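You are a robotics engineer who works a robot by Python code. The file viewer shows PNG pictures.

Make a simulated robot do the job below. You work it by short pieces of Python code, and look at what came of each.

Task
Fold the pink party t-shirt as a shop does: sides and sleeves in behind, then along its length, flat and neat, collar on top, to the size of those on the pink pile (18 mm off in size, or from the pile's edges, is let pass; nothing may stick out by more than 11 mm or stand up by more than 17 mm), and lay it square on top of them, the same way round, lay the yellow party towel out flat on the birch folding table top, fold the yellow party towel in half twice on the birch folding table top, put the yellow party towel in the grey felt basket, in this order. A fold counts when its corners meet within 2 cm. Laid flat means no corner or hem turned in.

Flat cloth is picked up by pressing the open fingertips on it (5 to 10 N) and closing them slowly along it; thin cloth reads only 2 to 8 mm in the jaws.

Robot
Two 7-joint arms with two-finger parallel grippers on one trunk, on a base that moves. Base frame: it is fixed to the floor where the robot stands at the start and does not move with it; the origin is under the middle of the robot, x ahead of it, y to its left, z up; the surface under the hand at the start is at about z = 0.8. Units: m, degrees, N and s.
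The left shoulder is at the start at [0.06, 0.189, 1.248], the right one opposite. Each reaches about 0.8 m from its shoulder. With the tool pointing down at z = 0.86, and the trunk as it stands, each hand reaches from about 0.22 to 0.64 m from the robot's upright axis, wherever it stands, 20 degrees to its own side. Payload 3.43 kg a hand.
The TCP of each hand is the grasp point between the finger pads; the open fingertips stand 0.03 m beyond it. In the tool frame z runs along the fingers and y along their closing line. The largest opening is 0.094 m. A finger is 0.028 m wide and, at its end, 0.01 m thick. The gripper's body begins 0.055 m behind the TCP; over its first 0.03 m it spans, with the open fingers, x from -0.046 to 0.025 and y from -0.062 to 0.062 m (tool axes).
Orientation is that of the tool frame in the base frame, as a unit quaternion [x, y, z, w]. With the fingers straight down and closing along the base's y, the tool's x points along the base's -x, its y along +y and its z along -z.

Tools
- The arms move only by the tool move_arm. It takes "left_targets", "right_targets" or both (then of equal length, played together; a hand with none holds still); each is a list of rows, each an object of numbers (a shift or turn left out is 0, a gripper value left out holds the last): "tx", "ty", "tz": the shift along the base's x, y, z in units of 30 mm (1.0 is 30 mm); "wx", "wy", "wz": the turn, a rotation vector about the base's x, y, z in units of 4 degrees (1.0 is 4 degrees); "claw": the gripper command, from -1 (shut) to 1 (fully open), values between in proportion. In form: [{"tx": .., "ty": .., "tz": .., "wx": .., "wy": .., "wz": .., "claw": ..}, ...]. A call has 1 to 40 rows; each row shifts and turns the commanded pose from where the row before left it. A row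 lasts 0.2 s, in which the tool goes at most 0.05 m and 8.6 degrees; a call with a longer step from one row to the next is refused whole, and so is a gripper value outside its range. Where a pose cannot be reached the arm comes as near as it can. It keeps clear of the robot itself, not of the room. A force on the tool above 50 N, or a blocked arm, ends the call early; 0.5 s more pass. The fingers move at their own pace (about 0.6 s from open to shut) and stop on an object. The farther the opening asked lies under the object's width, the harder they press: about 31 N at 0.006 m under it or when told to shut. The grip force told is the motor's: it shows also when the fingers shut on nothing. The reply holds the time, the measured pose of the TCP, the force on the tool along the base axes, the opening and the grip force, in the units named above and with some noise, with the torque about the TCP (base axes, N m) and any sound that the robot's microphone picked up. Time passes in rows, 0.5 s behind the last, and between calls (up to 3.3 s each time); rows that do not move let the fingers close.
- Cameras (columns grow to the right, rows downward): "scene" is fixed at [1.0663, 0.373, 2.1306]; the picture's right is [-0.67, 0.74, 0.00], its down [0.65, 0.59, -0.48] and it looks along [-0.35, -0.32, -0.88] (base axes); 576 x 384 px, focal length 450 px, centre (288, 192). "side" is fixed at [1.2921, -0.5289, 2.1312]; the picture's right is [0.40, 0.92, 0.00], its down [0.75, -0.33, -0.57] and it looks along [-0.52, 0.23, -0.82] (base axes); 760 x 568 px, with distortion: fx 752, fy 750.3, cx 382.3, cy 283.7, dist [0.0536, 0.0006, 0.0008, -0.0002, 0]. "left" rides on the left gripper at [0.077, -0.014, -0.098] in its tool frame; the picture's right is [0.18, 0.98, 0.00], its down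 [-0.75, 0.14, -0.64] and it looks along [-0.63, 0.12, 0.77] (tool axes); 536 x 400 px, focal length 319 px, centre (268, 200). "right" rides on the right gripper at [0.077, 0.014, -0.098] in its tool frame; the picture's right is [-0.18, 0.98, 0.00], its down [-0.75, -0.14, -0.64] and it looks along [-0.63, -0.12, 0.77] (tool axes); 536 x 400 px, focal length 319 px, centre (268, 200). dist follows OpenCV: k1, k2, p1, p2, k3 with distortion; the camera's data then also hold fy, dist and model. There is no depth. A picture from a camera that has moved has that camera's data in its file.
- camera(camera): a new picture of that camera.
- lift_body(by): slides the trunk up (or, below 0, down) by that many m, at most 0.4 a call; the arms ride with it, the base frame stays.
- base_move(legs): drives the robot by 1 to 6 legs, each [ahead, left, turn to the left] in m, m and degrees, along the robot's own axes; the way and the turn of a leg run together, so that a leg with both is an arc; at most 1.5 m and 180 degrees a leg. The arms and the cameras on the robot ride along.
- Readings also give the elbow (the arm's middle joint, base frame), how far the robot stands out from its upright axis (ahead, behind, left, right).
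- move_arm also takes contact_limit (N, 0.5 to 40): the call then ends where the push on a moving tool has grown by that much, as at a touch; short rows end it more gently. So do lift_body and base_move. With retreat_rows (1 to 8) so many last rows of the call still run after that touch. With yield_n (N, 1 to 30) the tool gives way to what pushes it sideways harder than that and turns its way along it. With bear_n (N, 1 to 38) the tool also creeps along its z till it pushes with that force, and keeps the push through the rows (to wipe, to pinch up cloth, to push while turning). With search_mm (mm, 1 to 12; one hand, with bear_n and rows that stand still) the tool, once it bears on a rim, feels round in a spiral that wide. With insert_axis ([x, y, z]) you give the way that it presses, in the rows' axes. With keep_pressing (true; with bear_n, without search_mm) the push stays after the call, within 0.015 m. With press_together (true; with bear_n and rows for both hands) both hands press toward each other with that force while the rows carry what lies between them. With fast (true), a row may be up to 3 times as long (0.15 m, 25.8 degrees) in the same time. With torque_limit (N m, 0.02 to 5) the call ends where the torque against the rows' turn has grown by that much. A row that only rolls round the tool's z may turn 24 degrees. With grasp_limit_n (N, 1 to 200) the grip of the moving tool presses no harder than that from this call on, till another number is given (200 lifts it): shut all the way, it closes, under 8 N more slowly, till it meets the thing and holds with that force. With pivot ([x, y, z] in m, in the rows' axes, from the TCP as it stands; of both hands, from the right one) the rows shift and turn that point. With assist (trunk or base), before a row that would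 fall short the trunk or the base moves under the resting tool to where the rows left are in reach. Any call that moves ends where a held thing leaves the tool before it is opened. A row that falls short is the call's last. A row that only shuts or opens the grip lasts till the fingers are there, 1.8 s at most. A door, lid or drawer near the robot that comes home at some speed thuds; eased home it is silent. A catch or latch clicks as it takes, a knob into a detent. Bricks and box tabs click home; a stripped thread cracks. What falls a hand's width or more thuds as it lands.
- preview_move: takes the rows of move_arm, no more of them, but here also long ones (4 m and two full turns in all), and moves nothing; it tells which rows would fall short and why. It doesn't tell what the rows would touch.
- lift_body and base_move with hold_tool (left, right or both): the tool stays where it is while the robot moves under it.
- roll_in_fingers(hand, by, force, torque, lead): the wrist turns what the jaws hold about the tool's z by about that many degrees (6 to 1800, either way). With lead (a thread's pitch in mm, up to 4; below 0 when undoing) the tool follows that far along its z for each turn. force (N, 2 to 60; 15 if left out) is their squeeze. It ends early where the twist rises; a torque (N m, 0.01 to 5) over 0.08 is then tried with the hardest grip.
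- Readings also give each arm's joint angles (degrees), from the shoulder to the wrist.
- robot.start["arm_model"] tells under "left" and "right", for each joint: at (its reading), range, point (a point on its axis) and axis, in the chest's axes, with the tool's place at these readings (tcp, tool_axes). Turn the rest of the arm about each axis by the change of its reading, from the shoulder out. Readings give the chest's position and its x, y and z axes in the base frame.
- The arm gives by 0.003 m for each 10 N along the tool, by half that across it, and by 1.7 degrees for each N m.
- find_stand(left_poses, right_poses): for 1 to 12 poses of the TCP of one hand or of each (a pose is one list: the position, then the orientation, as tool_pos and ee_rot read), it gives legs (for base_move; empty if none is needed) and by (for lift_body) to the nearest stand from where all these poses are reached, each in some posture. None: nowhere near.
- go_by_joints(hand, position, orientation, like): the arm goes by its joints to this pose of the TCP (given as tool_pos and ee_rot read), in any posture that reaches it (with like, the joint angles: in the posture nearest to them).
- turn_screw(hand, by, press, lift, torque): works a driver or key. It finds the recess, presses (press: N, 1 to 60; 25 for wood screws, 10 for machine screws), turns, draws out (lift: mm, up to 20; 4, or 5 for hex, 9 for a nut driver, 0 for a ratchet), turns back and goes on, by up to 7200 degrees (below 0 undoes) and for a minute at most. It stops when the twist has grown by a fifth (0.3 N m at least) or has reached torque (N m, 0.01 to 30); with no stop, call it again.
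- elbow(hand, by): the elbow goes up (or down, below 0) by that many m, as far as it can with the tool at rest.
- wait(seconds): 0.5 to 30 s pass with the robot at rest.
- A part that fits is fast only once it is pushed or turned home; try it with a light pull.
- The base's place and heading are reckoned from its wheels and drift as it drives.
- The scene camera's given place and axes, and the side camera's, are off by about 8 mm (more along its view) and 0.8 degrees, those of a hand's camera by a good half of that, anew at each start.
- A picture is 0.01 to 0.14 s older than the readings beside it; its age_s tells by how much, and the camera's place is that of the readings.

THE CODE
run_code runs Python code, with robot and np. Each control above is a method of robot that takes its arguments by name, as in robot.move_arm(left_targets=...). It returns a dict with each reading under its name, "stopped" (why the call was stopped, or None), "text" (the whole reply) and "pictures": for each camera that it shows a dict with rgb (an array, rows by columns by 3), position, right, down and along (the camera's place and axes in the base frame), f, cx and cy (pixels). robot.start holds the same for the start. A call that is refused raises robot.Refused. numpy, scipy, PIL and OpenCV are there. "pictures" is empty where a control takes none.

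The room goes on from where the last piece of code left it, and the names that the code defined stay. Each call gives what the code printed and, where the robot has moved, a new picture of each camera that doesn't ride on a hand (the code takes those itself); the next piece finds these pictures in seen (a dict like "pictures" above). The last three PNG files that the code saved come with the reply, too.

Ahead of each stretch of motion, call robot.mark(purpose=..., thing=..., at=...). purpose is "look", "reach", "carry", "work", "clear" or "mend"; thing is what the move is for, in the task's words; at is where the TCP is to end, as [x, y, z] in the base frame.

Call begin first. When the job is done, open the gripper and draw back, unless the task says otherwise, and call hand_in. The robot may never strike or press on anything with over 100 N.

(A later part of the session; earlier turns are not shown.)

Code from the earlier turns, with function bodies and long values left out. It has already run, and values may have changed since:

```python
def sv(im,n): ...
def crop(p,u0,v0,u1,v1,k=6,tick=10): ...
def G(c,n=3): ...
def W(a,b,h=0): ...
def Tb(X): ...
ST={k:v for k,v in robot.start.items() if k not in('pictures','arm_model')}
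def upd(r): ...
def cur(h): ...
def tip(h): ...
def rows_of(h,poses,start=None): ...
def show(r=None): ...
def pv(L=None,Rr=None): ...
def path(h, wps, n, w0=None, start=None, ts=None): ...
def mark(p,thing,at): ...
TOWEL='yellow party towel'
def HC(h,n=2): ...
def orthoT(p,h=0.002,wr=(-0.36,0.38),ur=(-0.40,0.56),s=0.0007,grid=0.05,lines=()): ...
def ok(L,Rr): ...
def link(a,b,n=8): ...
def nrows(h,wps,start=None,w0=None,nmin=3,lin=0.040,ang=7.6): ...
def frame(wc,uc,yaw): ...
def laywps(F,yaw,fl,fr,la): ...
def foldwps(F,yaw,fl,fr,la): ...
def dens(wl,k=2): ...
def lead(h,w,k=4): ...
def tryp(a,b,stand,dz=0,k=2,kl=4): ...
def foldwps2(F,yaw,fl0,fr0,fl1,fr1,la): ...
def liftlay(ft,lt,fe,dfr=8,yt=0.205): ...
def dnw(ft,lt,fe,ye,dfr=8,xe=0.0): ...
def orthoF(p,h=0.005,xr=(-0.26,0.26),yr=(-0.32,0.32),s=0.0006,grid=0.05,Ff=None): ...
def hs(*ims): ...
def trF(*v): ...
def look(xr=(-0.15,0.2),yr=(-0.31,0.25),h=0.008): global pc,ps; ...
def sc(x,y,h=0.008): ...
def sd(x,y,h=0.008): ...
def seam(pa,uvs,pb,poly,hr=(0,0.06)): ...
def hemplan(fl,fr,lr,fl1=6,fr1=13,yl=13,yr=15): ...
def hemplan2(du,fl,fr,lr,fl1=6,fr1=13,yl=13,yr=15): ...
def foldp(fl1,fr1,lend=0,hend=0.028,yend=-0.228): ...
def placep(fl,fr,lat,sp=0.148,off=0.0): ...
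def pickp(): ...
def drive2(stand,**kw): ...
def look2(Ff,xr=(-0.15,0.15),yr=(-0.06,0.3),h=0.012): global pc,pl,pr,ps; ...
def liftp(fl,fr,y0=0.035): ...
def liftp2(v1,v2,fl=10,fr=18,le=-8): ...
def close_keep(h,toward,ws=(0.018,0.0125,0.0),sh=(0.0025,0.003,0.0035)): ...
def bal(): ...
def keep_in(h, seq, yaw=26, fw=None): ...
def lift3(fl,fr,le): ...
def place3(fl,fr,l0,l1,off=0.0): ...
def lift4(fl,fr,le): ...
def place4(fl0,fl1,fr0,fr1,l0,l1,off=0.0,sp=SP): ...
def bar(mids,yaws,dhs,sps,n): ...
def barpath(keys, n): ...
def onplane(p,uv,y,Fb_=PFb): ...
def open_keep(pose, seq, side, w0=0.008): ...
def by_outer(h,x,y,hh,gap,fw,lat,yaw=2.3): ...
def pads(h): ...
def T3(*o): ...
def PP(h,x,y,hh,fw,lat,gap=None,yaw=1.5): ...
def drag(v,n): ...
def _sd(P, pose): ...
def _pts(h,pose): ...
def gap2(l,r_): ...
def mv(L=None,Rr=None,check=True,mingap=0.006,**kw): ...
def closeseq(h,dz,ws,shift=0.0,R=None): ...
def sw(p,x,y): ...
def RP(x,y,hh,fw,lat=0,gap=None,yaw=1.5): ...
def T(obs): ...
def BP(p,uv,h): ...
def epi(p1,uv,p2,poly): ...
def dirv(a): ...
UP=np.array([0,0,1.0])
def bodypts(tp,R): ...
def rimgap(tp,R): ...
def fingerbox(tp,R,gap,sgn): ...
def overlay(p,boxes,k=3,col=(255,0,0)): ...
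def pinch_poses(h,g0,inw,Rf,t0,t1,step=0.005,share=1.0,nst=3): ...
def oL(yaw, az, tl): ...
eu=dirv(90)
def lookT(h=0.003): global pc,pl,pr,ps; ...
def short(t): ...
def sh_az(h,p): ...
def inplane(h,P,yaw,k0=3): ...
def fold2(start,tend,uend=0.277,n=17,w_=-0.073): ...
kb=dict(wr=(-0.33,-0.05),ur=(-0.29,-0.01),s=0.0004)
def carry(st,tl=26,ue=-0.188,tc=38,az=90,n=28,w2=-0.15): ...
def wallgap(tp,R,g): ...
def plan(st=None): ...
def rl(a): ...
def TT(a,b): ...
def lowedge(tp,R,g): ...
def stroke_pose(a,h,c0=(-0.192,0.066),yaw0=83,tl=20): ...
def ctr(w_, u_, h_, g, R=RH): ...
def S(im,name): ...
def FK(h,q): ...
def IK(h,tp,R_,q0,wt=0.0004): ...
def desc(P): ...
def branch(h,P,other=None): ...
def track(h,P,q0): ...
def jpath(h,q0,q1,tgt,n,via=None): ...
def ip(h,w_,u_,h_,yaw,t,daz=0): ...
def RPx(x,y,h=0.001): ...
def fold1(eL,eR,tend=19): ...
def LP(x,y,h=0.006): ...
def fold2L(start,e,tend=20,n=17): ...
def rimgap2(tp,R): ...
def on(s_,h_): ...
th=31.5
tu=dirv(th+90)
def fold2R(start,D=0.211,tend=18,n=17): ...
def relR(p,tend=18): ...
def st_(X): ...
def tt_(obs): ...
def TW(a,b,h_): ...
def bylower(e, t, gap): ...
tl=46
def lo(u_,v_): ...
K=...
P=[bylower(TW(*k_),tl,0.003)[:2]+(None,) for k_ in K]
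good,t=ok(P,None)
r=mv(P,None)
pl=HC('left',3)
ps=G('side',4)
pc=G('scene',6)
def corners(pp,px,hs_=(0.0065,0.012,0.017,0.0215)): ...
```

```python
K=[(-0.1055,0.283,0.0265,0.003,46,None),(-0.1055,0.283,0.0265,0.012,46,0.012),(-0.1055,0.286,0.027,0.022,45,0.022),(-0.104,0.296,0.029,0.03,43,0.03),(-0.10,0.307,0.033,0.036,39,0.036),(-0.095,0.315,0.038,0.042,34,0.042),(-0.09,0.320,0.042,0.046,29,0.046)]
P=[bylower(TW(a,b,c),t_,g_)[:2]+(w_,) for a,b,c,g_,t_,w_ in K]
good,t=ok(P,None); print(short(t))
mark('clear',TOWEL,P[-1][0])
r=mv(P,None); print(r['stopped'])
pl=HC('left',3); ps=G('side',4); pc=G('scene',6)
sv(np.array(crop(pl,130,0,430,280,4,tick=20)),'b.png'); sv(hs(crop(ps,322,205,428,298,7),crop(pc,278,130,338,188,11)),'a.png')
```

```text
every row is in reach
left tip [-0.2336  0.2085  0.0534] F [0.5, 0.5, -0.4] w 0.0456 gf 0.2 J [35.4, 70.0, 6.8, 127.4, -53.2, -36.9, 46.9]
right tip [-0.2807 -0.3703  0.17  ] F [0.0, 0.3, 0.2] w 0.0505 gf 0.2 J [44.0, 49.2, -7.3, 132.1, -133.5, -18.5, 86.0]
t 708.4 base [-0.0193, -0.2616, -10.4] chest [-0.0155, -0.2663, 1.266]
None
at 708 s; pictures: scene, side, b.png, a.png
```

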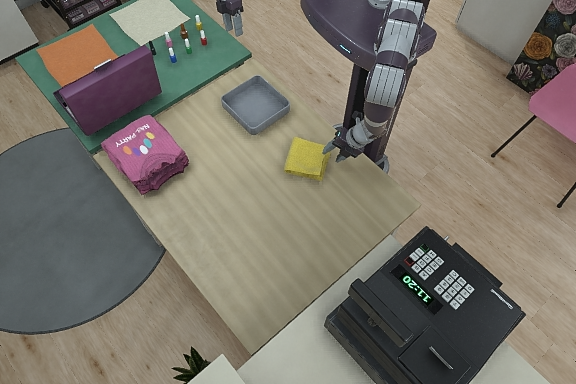

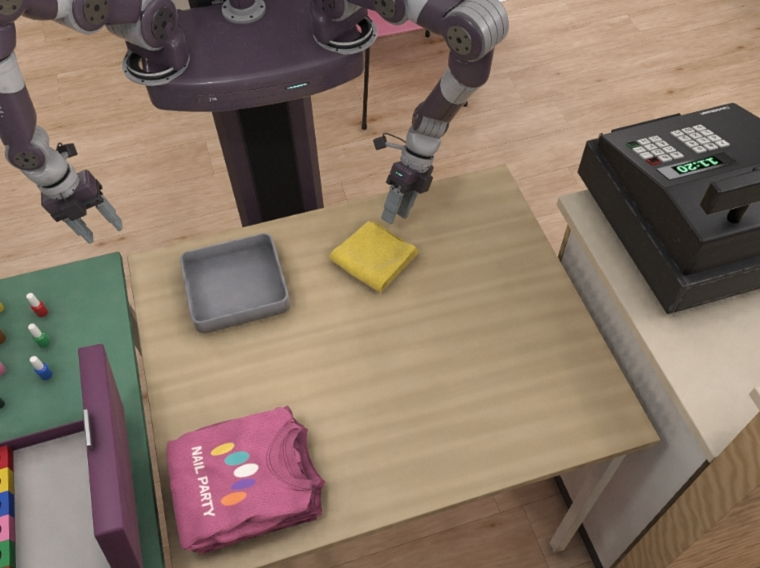

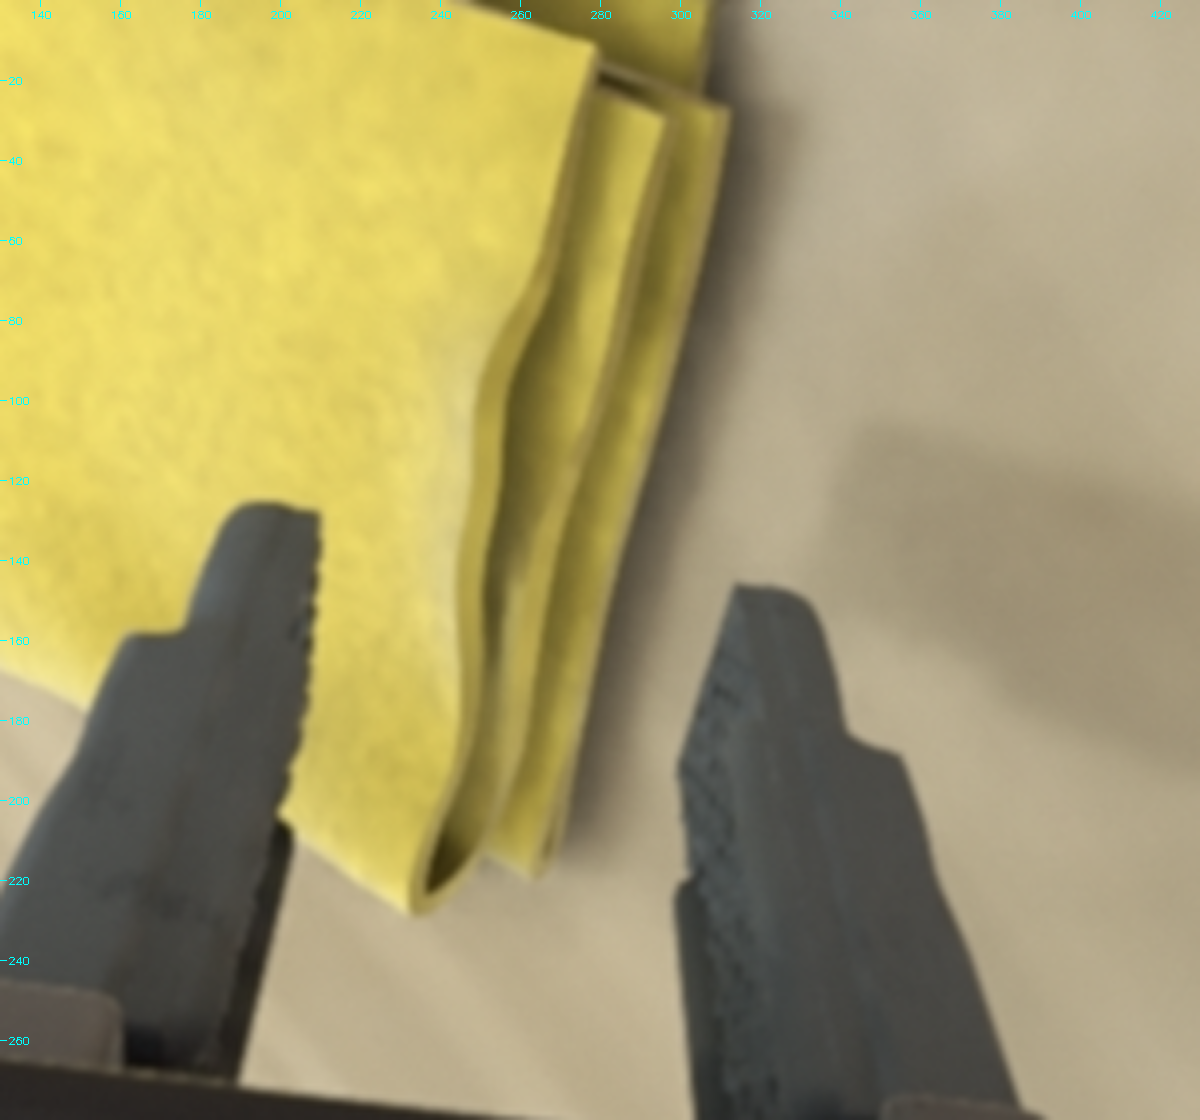

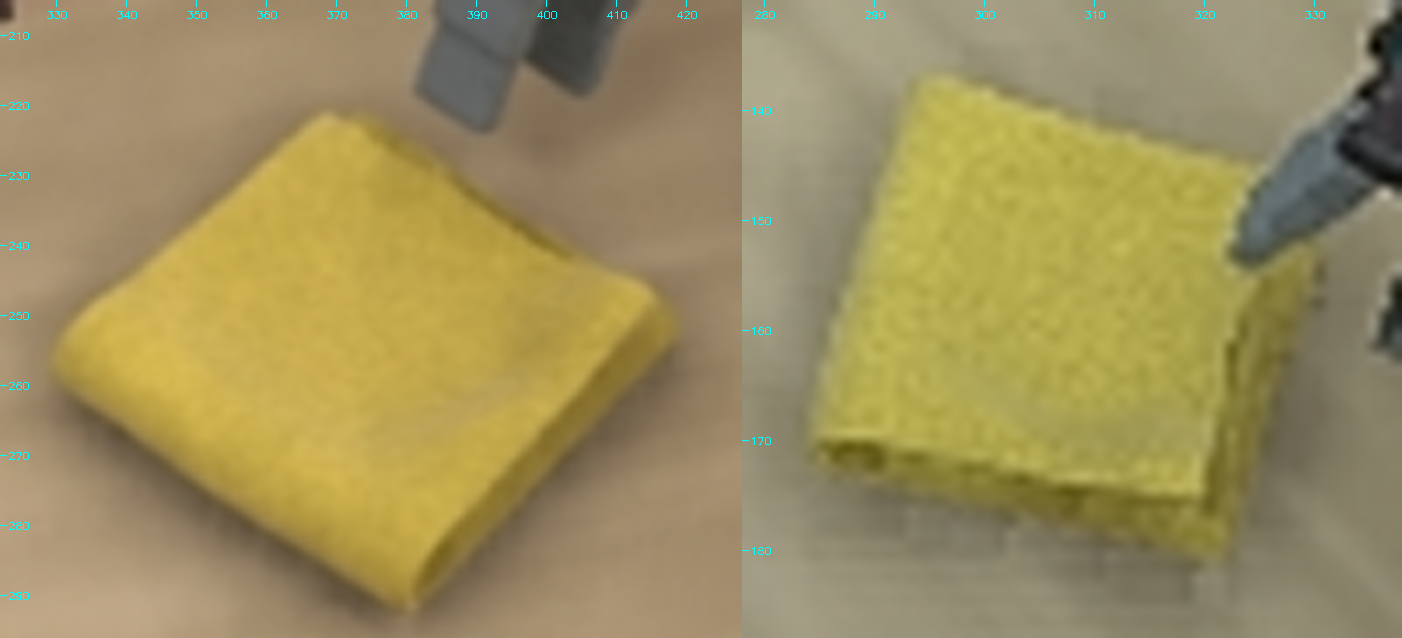

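```python
C=corners(pl,[(308.5,-4),(309,28),(295.5,29),(278.5,11)])
ps=G('side',6); pc=G('scene',8)
sv(hs(orthoT(ps,0.045,**kb),orthoT(pc,0.045,**kb)),'a.png')
print('fold ends',tt_([(ps,(329.7,255.5)),(pc,(294,137.5))]),tt_([(ps,(379.5,292)),(pc,(284,171.5))]))
gF=TW(-0.084,0.146+0.006,0)
rw=[(W(-0.22,-0.12,0.14),oL(15,95,14),0.048),(gF+UP*0.06-tu*0.02,oL(th,th+90,14),0.048),(gF+UP*0.04,oL(th,th+90,14),0.048)]
A_=path('right',rw,nrows('right',rw,lin=0.044))
def drawin(p0,R0_,n=26,wb=-0.197,yb=0,ue=-0.203):
    wp=[(W(-0.152,0.075,0.012),oL(th-6,th+84,30),None),(W(-0.175,0.03,0.026),oL(yb+8,yb+98,33),None),(W(wb+0.002,-0.012,0.056),oL(yb,yb+90,38),None),(W(wb,-0.06,0.074),oL(yb,yb+90,42),None),(W(wb,-0.105,0.06),oL(yb,yb+90,40),None),(W(wb,-0.15,0.028),oL(yb,yb+90,34),None),(W(wb,ue,0.017),oL(yb,yb+90,27),None)]
    return path('right',wp,n,start=(p0,R0_))
pe=gF+tu*0.02
D_=drawin(pe,oL(th,th+90,29),n=20)
Z=link(A_[-1],(pe,oL(th,th+90,29)),3)
print(len(A_),short(pv(None,A_+Z+D_)['text']),min(gap2((tip('left'),cur('left')[1]),a) for a in A_+Z))
print(track('right',A_+Z+D_,ST['right_joint angles']).round(0)[::4])
```

```text
[[-0.1546  0.2876  0.0065]
 [-0.1431  0.2936  0.012 ]
 [-0.1419  0.289   0.017 ]
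 [-0.1476  0.2808  0.0215]]
3D 0.0179 plan 0.0136
[[0.     0.0141 0.0165 0.0179]
 [0.0141 0.     0.0069 0.0166]
 [0.0165 0.0069 0.     0.011 ]
 [0.0179 0.0166 0.011  0.    ]]
fold ends (array([-0.1473,  0.1504,  0.0217]), [0.0004, 0.0004]) (array([-0.0093,  0.157 ,  0.0064]), [0.0007, 0.0007])
17 every row is in reach 0.0759100535481882
[[  42.   49.   -7.  133. -130.  -18.   84.    0.]
 [  21.   48.   -4.  139.  -95.  -14.   62.    0.]
 [ -10.   54.   -5.  131.  -92.  -14.   82.    0.]
 [ -27.   71.  -11.  102. -142.  -23.  140.    0.]
 [ -34.   83.  -13.   87. -147.  -27.  149.    0.]
 [ -29.   93.  -12.   77. -127.  -38.  128.    0.]
 [ -22.   86.   -9.   90. -108.  -33.  113.    0.]
 [ -12.   77.   -3.  112.  -76.  -38.   81.    0.]
 [   8.   76.   -3.  112.  -94.  -39.   81.    0.]
 [  14.   80.   -3.  108. -100.  -30.   81.    0.]]
at 708 s; pictures: scene, side, a.png
```

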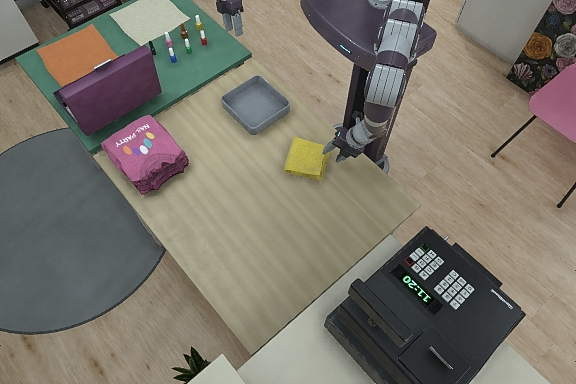

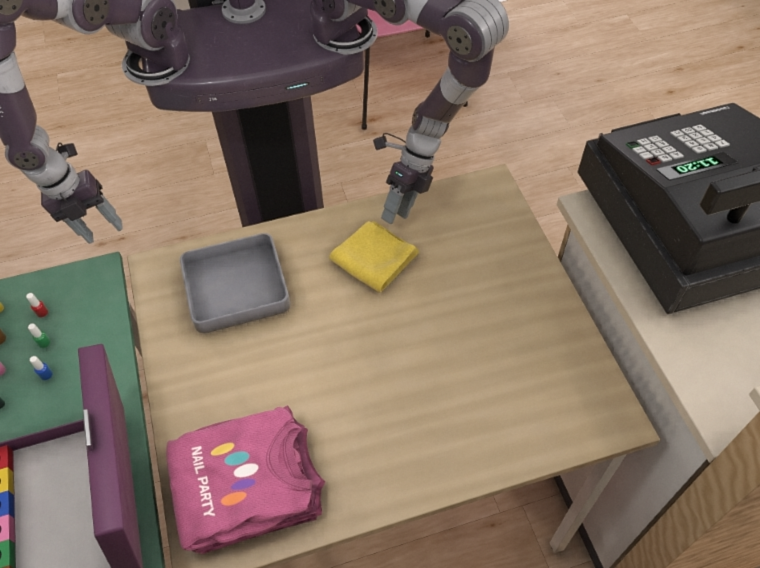

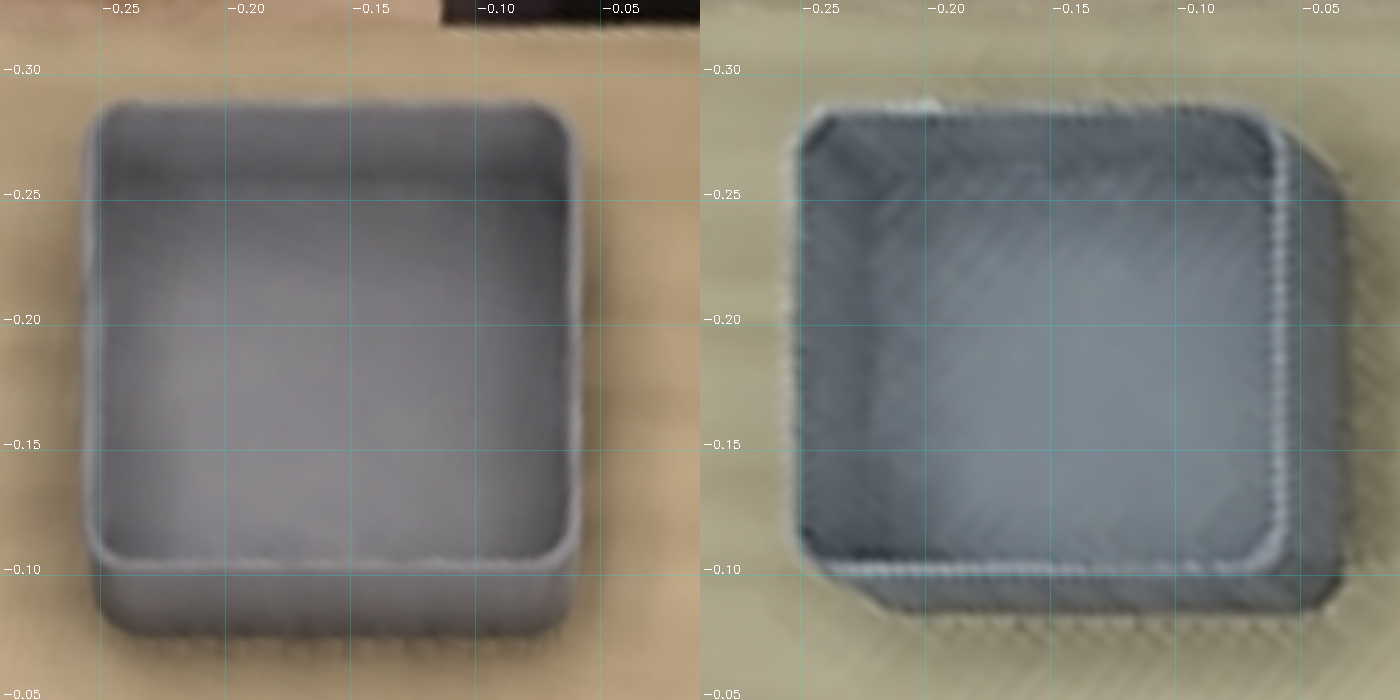

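```python
th=32.5; tw=dirv(th); tu=dirv(th+90)
fm=(W(*T([(ps,(329.7,255.5)),(pc,(294,137.5))])[0])+W(*T([(ps,(379.5,292)),(pc,(284,171.5))])[0]))/2
fm=fm-UP*Tb(fm)[2]-eu*0.006-tw*0.003; print(Tb(fm))
gF=fm+tu*0.007
rw=[(W(-0.22,-0.12,0.14),oL(15,95,14),0.048),(gF+UP*0.065-tu*0.025,oL(th,th+90,14),0.048),(gF+UP*0.042,oL(th,th+90,14),0.048)]
A_=path('right',rw,nrows('right',rw,lin=0.044))
good,t=ok(None,A_); print(short(t))
if good:
    mark('reach',TOWEL,gF)
    r=mv(None,A_); print(r['stopped'])
    pr=HC('right',3); pl=HC('left',3)
    sv(overlay(pr,[fingerbox(gF+UP*0.006,cur('right')[1],0.048,s) for s in (1,-1)],k=2),'a.png')
    sv(np.array(crop(pl,130,0,430,280,3,tick=20)),'b.png')
```

```text
[-0.14958017  0.0825381   0.        ]
every row is in reach
left tip [-0.2332  0.2101  0.0533] F [0.6, 0.3, -0.3] w 0.0456 gf 0.1 J [35.5, 69.9, 6.8, 127.5, -53.2, -36.9, 46.8]
right tip [-0.1536  0.0889  0.0417] F [0.0, 0.5, 0.3] w 0.0476 gf 0.1 J [-34.6, 82.3, -12.5, 87.9, -146.6, -26.5, 147.7]
t 712.8 base [-0.0193, -0.2616, -10.4] chest [-0.0147, -0.2638, 1.2659]
None
at 713 s; pictures: scene, side, a.png, b.png
```

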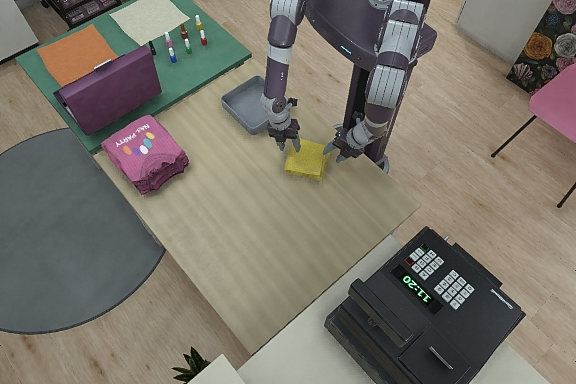

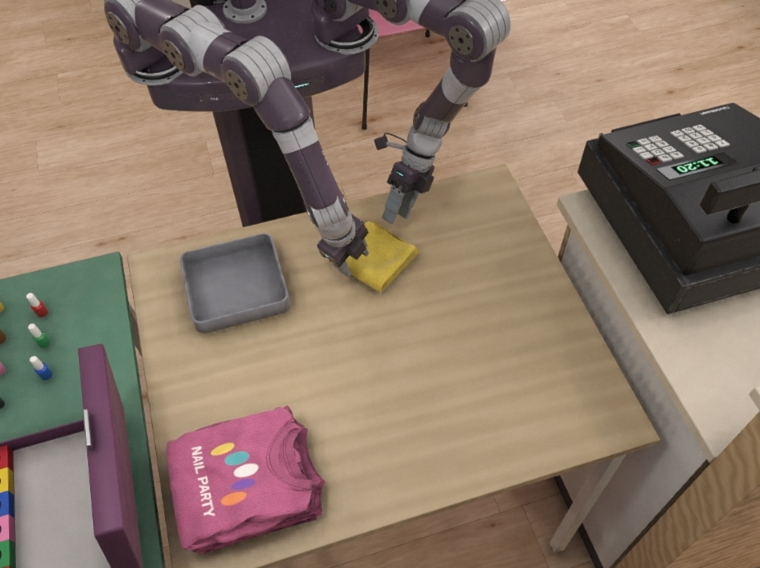

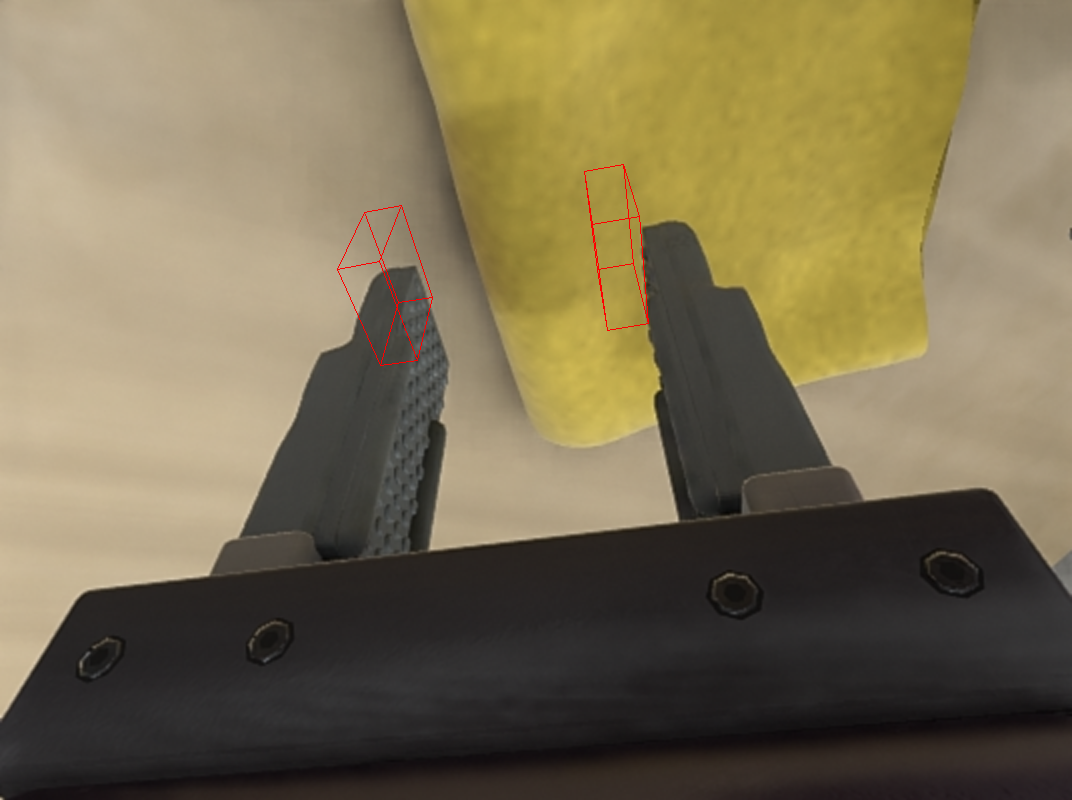

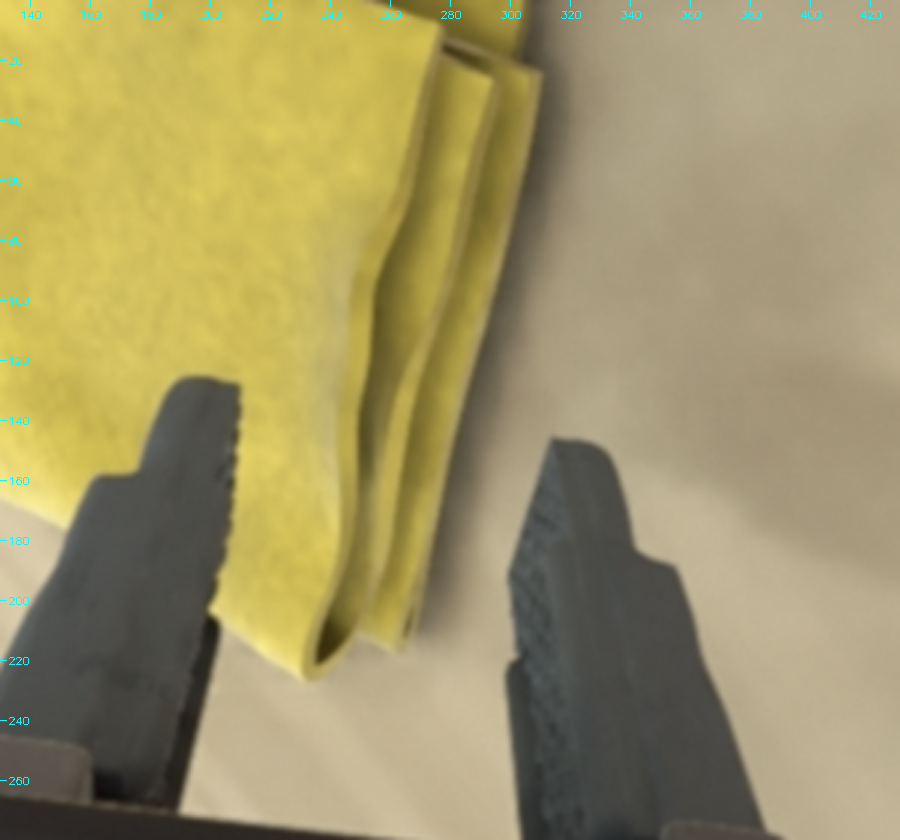

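```python
ap=[BP(pr,(u_-1,v_-1),0.007) for u_,v_ in [(203,3),(221,60),(237,120),(252,170),(266,210)]]
print([st_(a) for a in ap],st_(Tb(gF)))
apx=st_(ap[2])[1]; g0=st_(Tb(gF))
gF=TW(g0[0],apx+0.006,0)
P=path('right',[(gF+UP*0.012,oL(th,th+90,14),0.048)],4)
r=mv(None,P)
PR=pinch_poses('right',0.048,tu,lambda t:oL(th,th+90,t),14,30,share=0.9,nst=4)
print(short(pv(None,PR)['text']))
r=upd(robot.move_arm(right_targets=rows_of('right',PR),bear_n=6)); show(r); print(r['stopped'])
pr=HC('right',3); pl=HC('left',3); ps=G('side',4)
sv(hs(crop(pr,130,0,430,260,3),crop(pl,130,0,430,260,3)),'b.png'); sv(np.array(crop(ps,300,205,428,310,7)),'a.png')
```

```text
[array([-0.139 ,  0.1485,  0.007 ]), array([-0.1154,  0.1494,  0.007 ]), array([-0.0846,  0.1491,  0.007 ]), array([-0.0516,  0.1498,  0.007 ]), array([-0.0181,  0.1517,  0.007 ])] [-0.0818  0.157   0.    ]
left tip [-0.2331  0.21    0.0533] F [0.6, 0.5, -0.2] w 0.0456 gf 0.1 J [35.5, 69.9, 6.9, 127.5, -53.2, -36.9, 46.8]
right tip [-0.152   0.0859  0.0125] F [0.4, 0.8, 0.5] w 0.0476 gf 0.0 J [-34.4, 86.9, -11.9, 83.2, -147.0, -25.9, 147.7]
t 713.9 base [-0.0193, -0.2616, -10.4] chest [-0.0146, -0.2639, 1.2659]
every row is in reach
left tip [-0.2333  0.2101  0.0534] F [0.3, 0.5, -0.2] w 0.0456 gf 0.1 J [35.5, 70.0, 6.8, 127.4, -53.3, -36.9, 46.8]
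right tip [-0.1628  0.1043  0.0053] F [1.6, -0.9, 5.1] w 0.0109 gf 19.5 J [-29.3, 93.0, -11.5, 75.7, -128.1, -39.4, 126.7]
t 716.9 base [-0.0193, -0.2616, -10.4] chest [-0.0149, -0.2641, 1.2659]
None
at 717 s; pictures: scene, side, b.png, a.png
```

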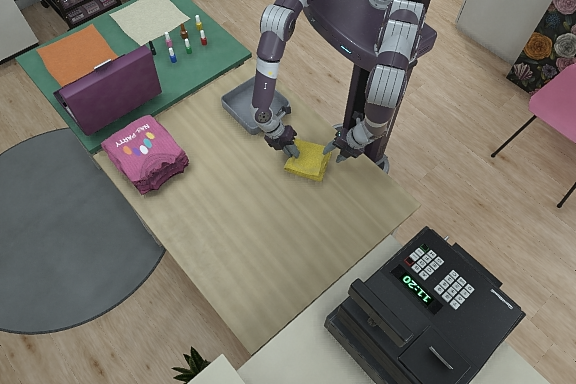

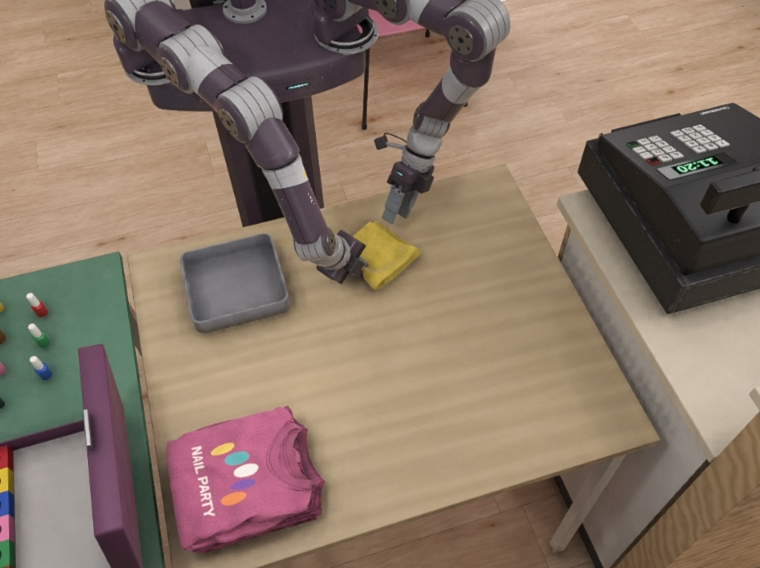

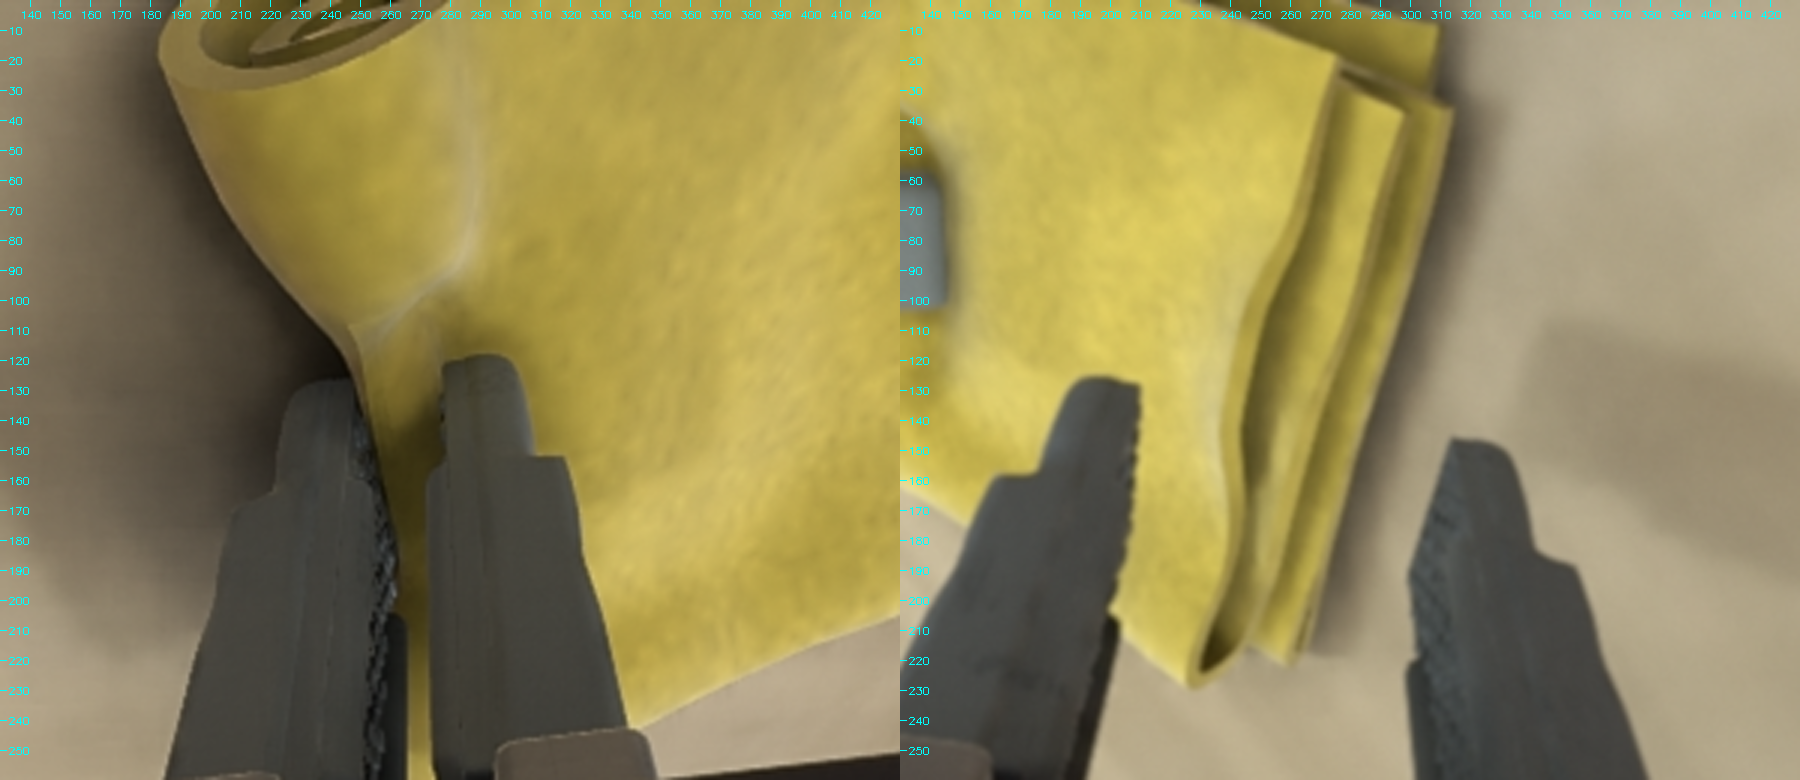

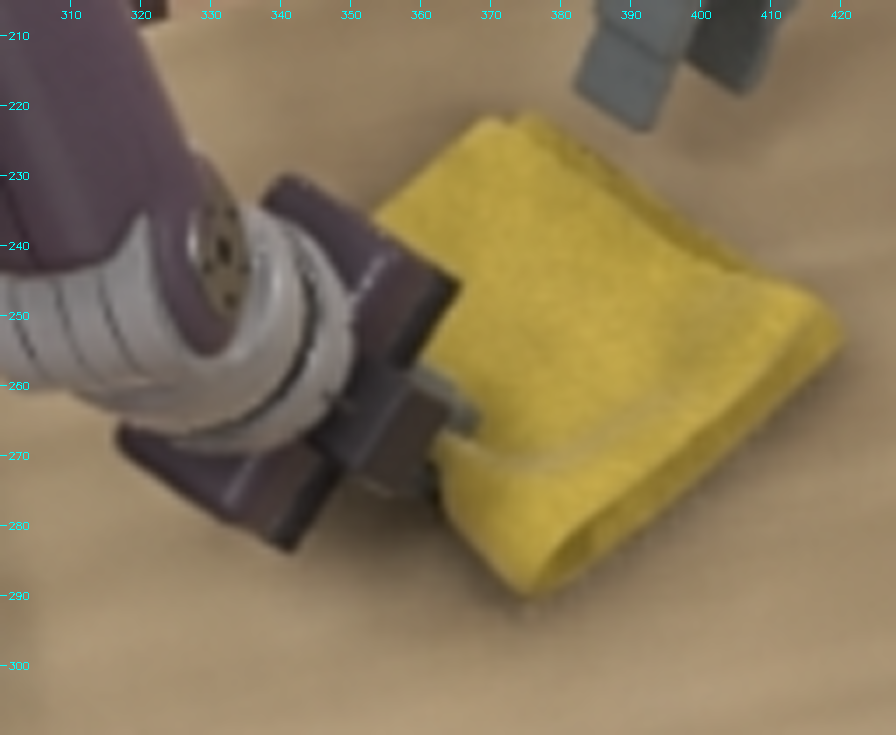

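```python
wb=-0.196
wp=[(W(-0.177,0.078,0.012),oL(18,108,31),None),(W(-0.192,0.042,0.016),oL(3,93,32),None),(W(wb,0.005,0.036),oL(-1,89,35),None),(W(wb,-0.032,0.063),oL(0,90,40),None),(W(wb,-0.072,0.073),oL(0,90,43),None)]
D1=path('right',wp,16)
wp2=[(W(wb,-0.112,0.06),oL(0,90,41),None),(W(wb,-0.157,0.03),oL(0,90,35),None),(W(wb,-0.205,0.016),oL(0,90,27),None)]
D2=path('right',wp2,12,start=D1[-1])
print(np.round([rimgap2(a[0],a[1]) for a in D1[:12]],3),np.round([wallgap(a[0],a[1],0.011) for a in D2],3))
good,t=ok(None,D1+D2); print(short(t))
if good:
    mark('carry',TOWEL,wp2[-1][0])
    r=mv(None,D1); print(r['stopped'])
    ps=G('side',4); pc=G('scene',6); pr=HC('right',3)
    sv(hs(crop(ps,200,200,380,345,5),crop(pc,215,60,325,160,7)),'a.png'); sv(pr['rgb'].repeat(2,0).repeat(2,1),'b.png')
```

```text
[0.052 0.047 0.04  0.032 0.024 0.014 0.008 0.01  0.018 0.026 0.035 0.041] [0.081 0.073 0.062 0.05  0.037 0.025 0.019 0.017 0.016 0.011 0.004 0.   ]
every row is in reach
left tip [-0.2333  0.2096  0.0535] F [0.7, 0.4, -0.4] w 0.0456 gf 0.0 J [35.6, 70.0, 6.8, 127.4, -53.4, -36.9, 46.8]
right tip [-0.1968 -0.0718  0.0713] F [0.9, 0.1, 0.1] w 0.0108 gf 19.3 J [3.1, 71.7, 4.6, 110.0, -89.8, -42.4, 80.4]
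t 720.6 base [-0.0193, -0.2616, -10.4] chest [-0.015, -0.2652, 1.266]
None
at 721 s; pictures: scene, side, a.png, b.png
```

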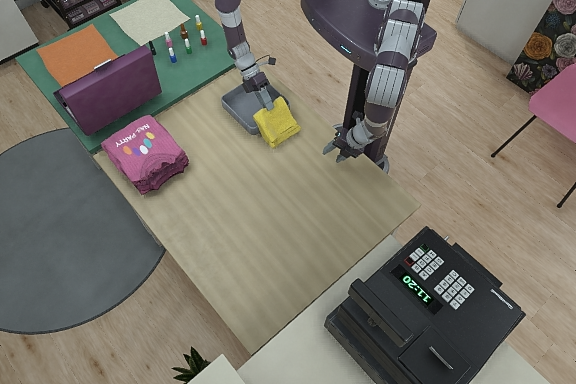

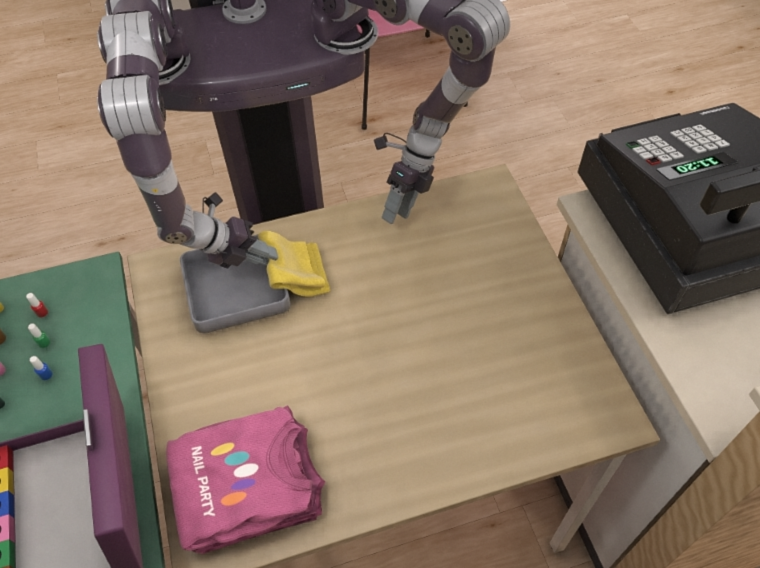

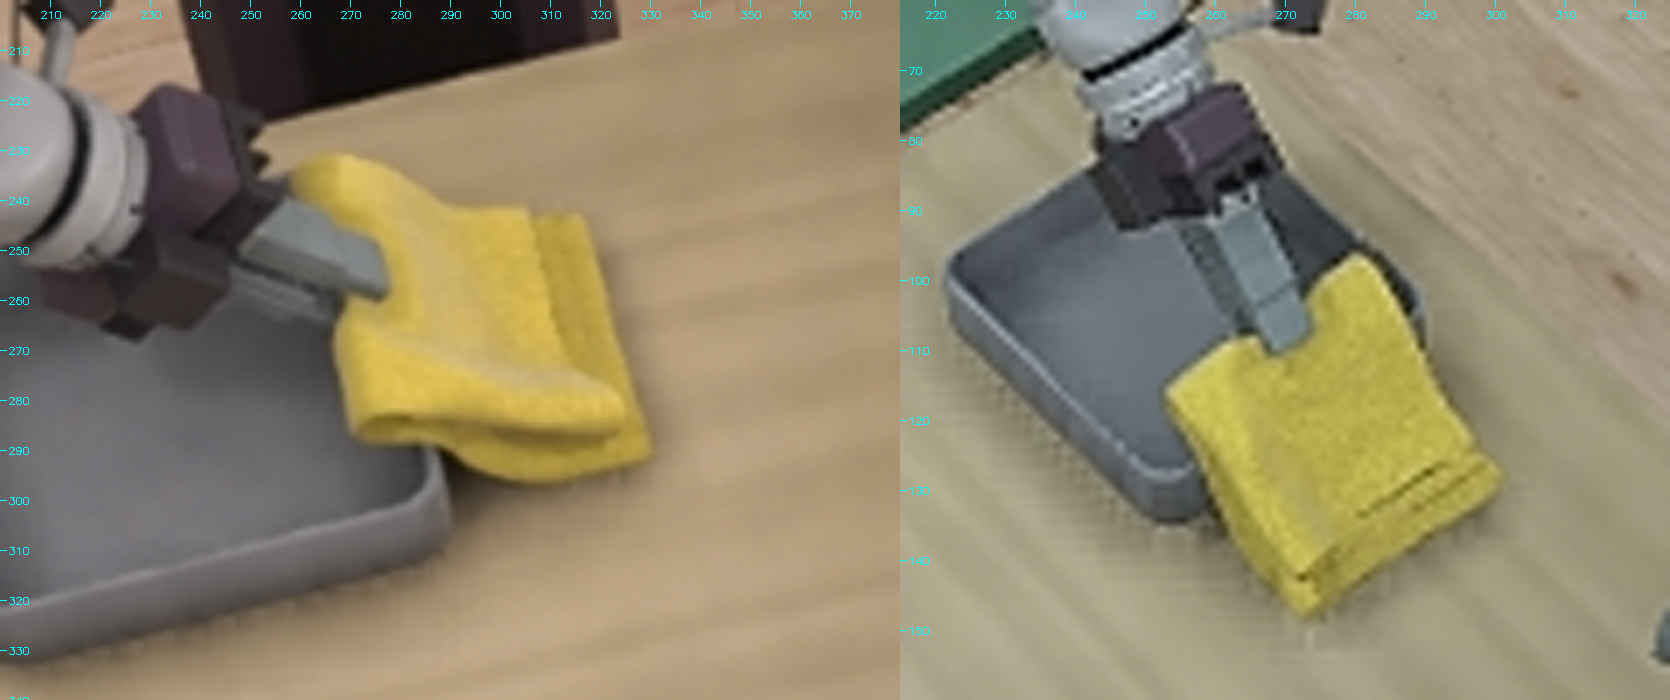

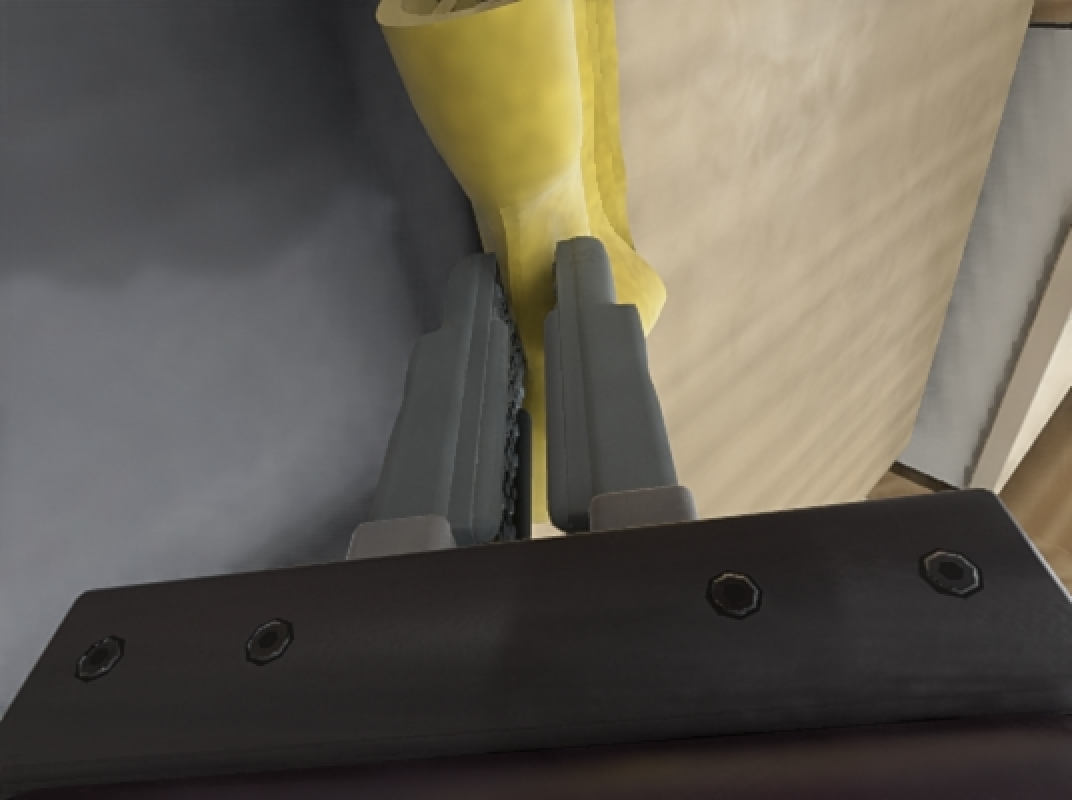

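```python
print('trail',T([(ps,(316,243)),(pc,(300.5,127))]),T([(ps,(330,291)),(pc,(273,148))]))
print('flap',T([(ps,(258,233)),(pc,(280,96))]),T([(ps,(272,288)),(pc,(253,115.5))]))
wp2=[(W(wb,-0.110,0.056),oL(0,90,37),None),(W(wb,-0.150,0.028),oL(0,90,27),None),(W(wb,-0.178,0.017),oL(0,90,21),None)]
D2=path('right',wp2,11)
print(np.round([wallgap(a[0],a[1],0.011) for a in D2],3))
good,t=ok(None,D2); print(short(t))
if good:
    r=mv(None,D2); print(r['stopped'])
    ps=G('side',4); pc=G('scene',6); pr=HC('right',3)
    sv(hs(crop(ps,160,205,320,345,5),crop(pc,210,55,310,150,7)),'a.png'); sv(pr['rgb'].repeat(2,0).repeat(2,1),'b.png')
```

```text
trail (array([-0.2522,  0.0312,  0.0184]), [0.0021, 0.0021]) (array([-0.1236,  0.0294,  0.0078]), [0.0003, 0.0003])
flap (array([-0.2562, -0.0851,  0.088 ]), [0.0017, 0.0017]) (array([-0.1297, -0.0884,  0.0691]), [0.0036, 0.0036])
[0.082 0.076 0.067 0.057 0.048 0.04  0.033 0.029 0.028 0.028 0.028]
every row is in reach
left tip [-0.2333  0.2097  0.0535] F [0.2, 0.4, -0.4] w 0.0456 gf 0.0 J [35.6, 70.0, 6.8, 127.4, -53.4, -36.9, 46.8]
right tip [-0.1961 -0.1778  0.0173] F [0.5, 0.4, 0.8] w 0.0102 gf 17.7 J [8.7, 72.7, 5.7, 106.6, -89.6, -20.7, 76.1]
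t 724.9 base [-0.0193, -0.2616, -10.4] chest [-0.0151, -0.2651, 1.266]
None
at 725 s; pictures: scene, side, a.png, b.png
```

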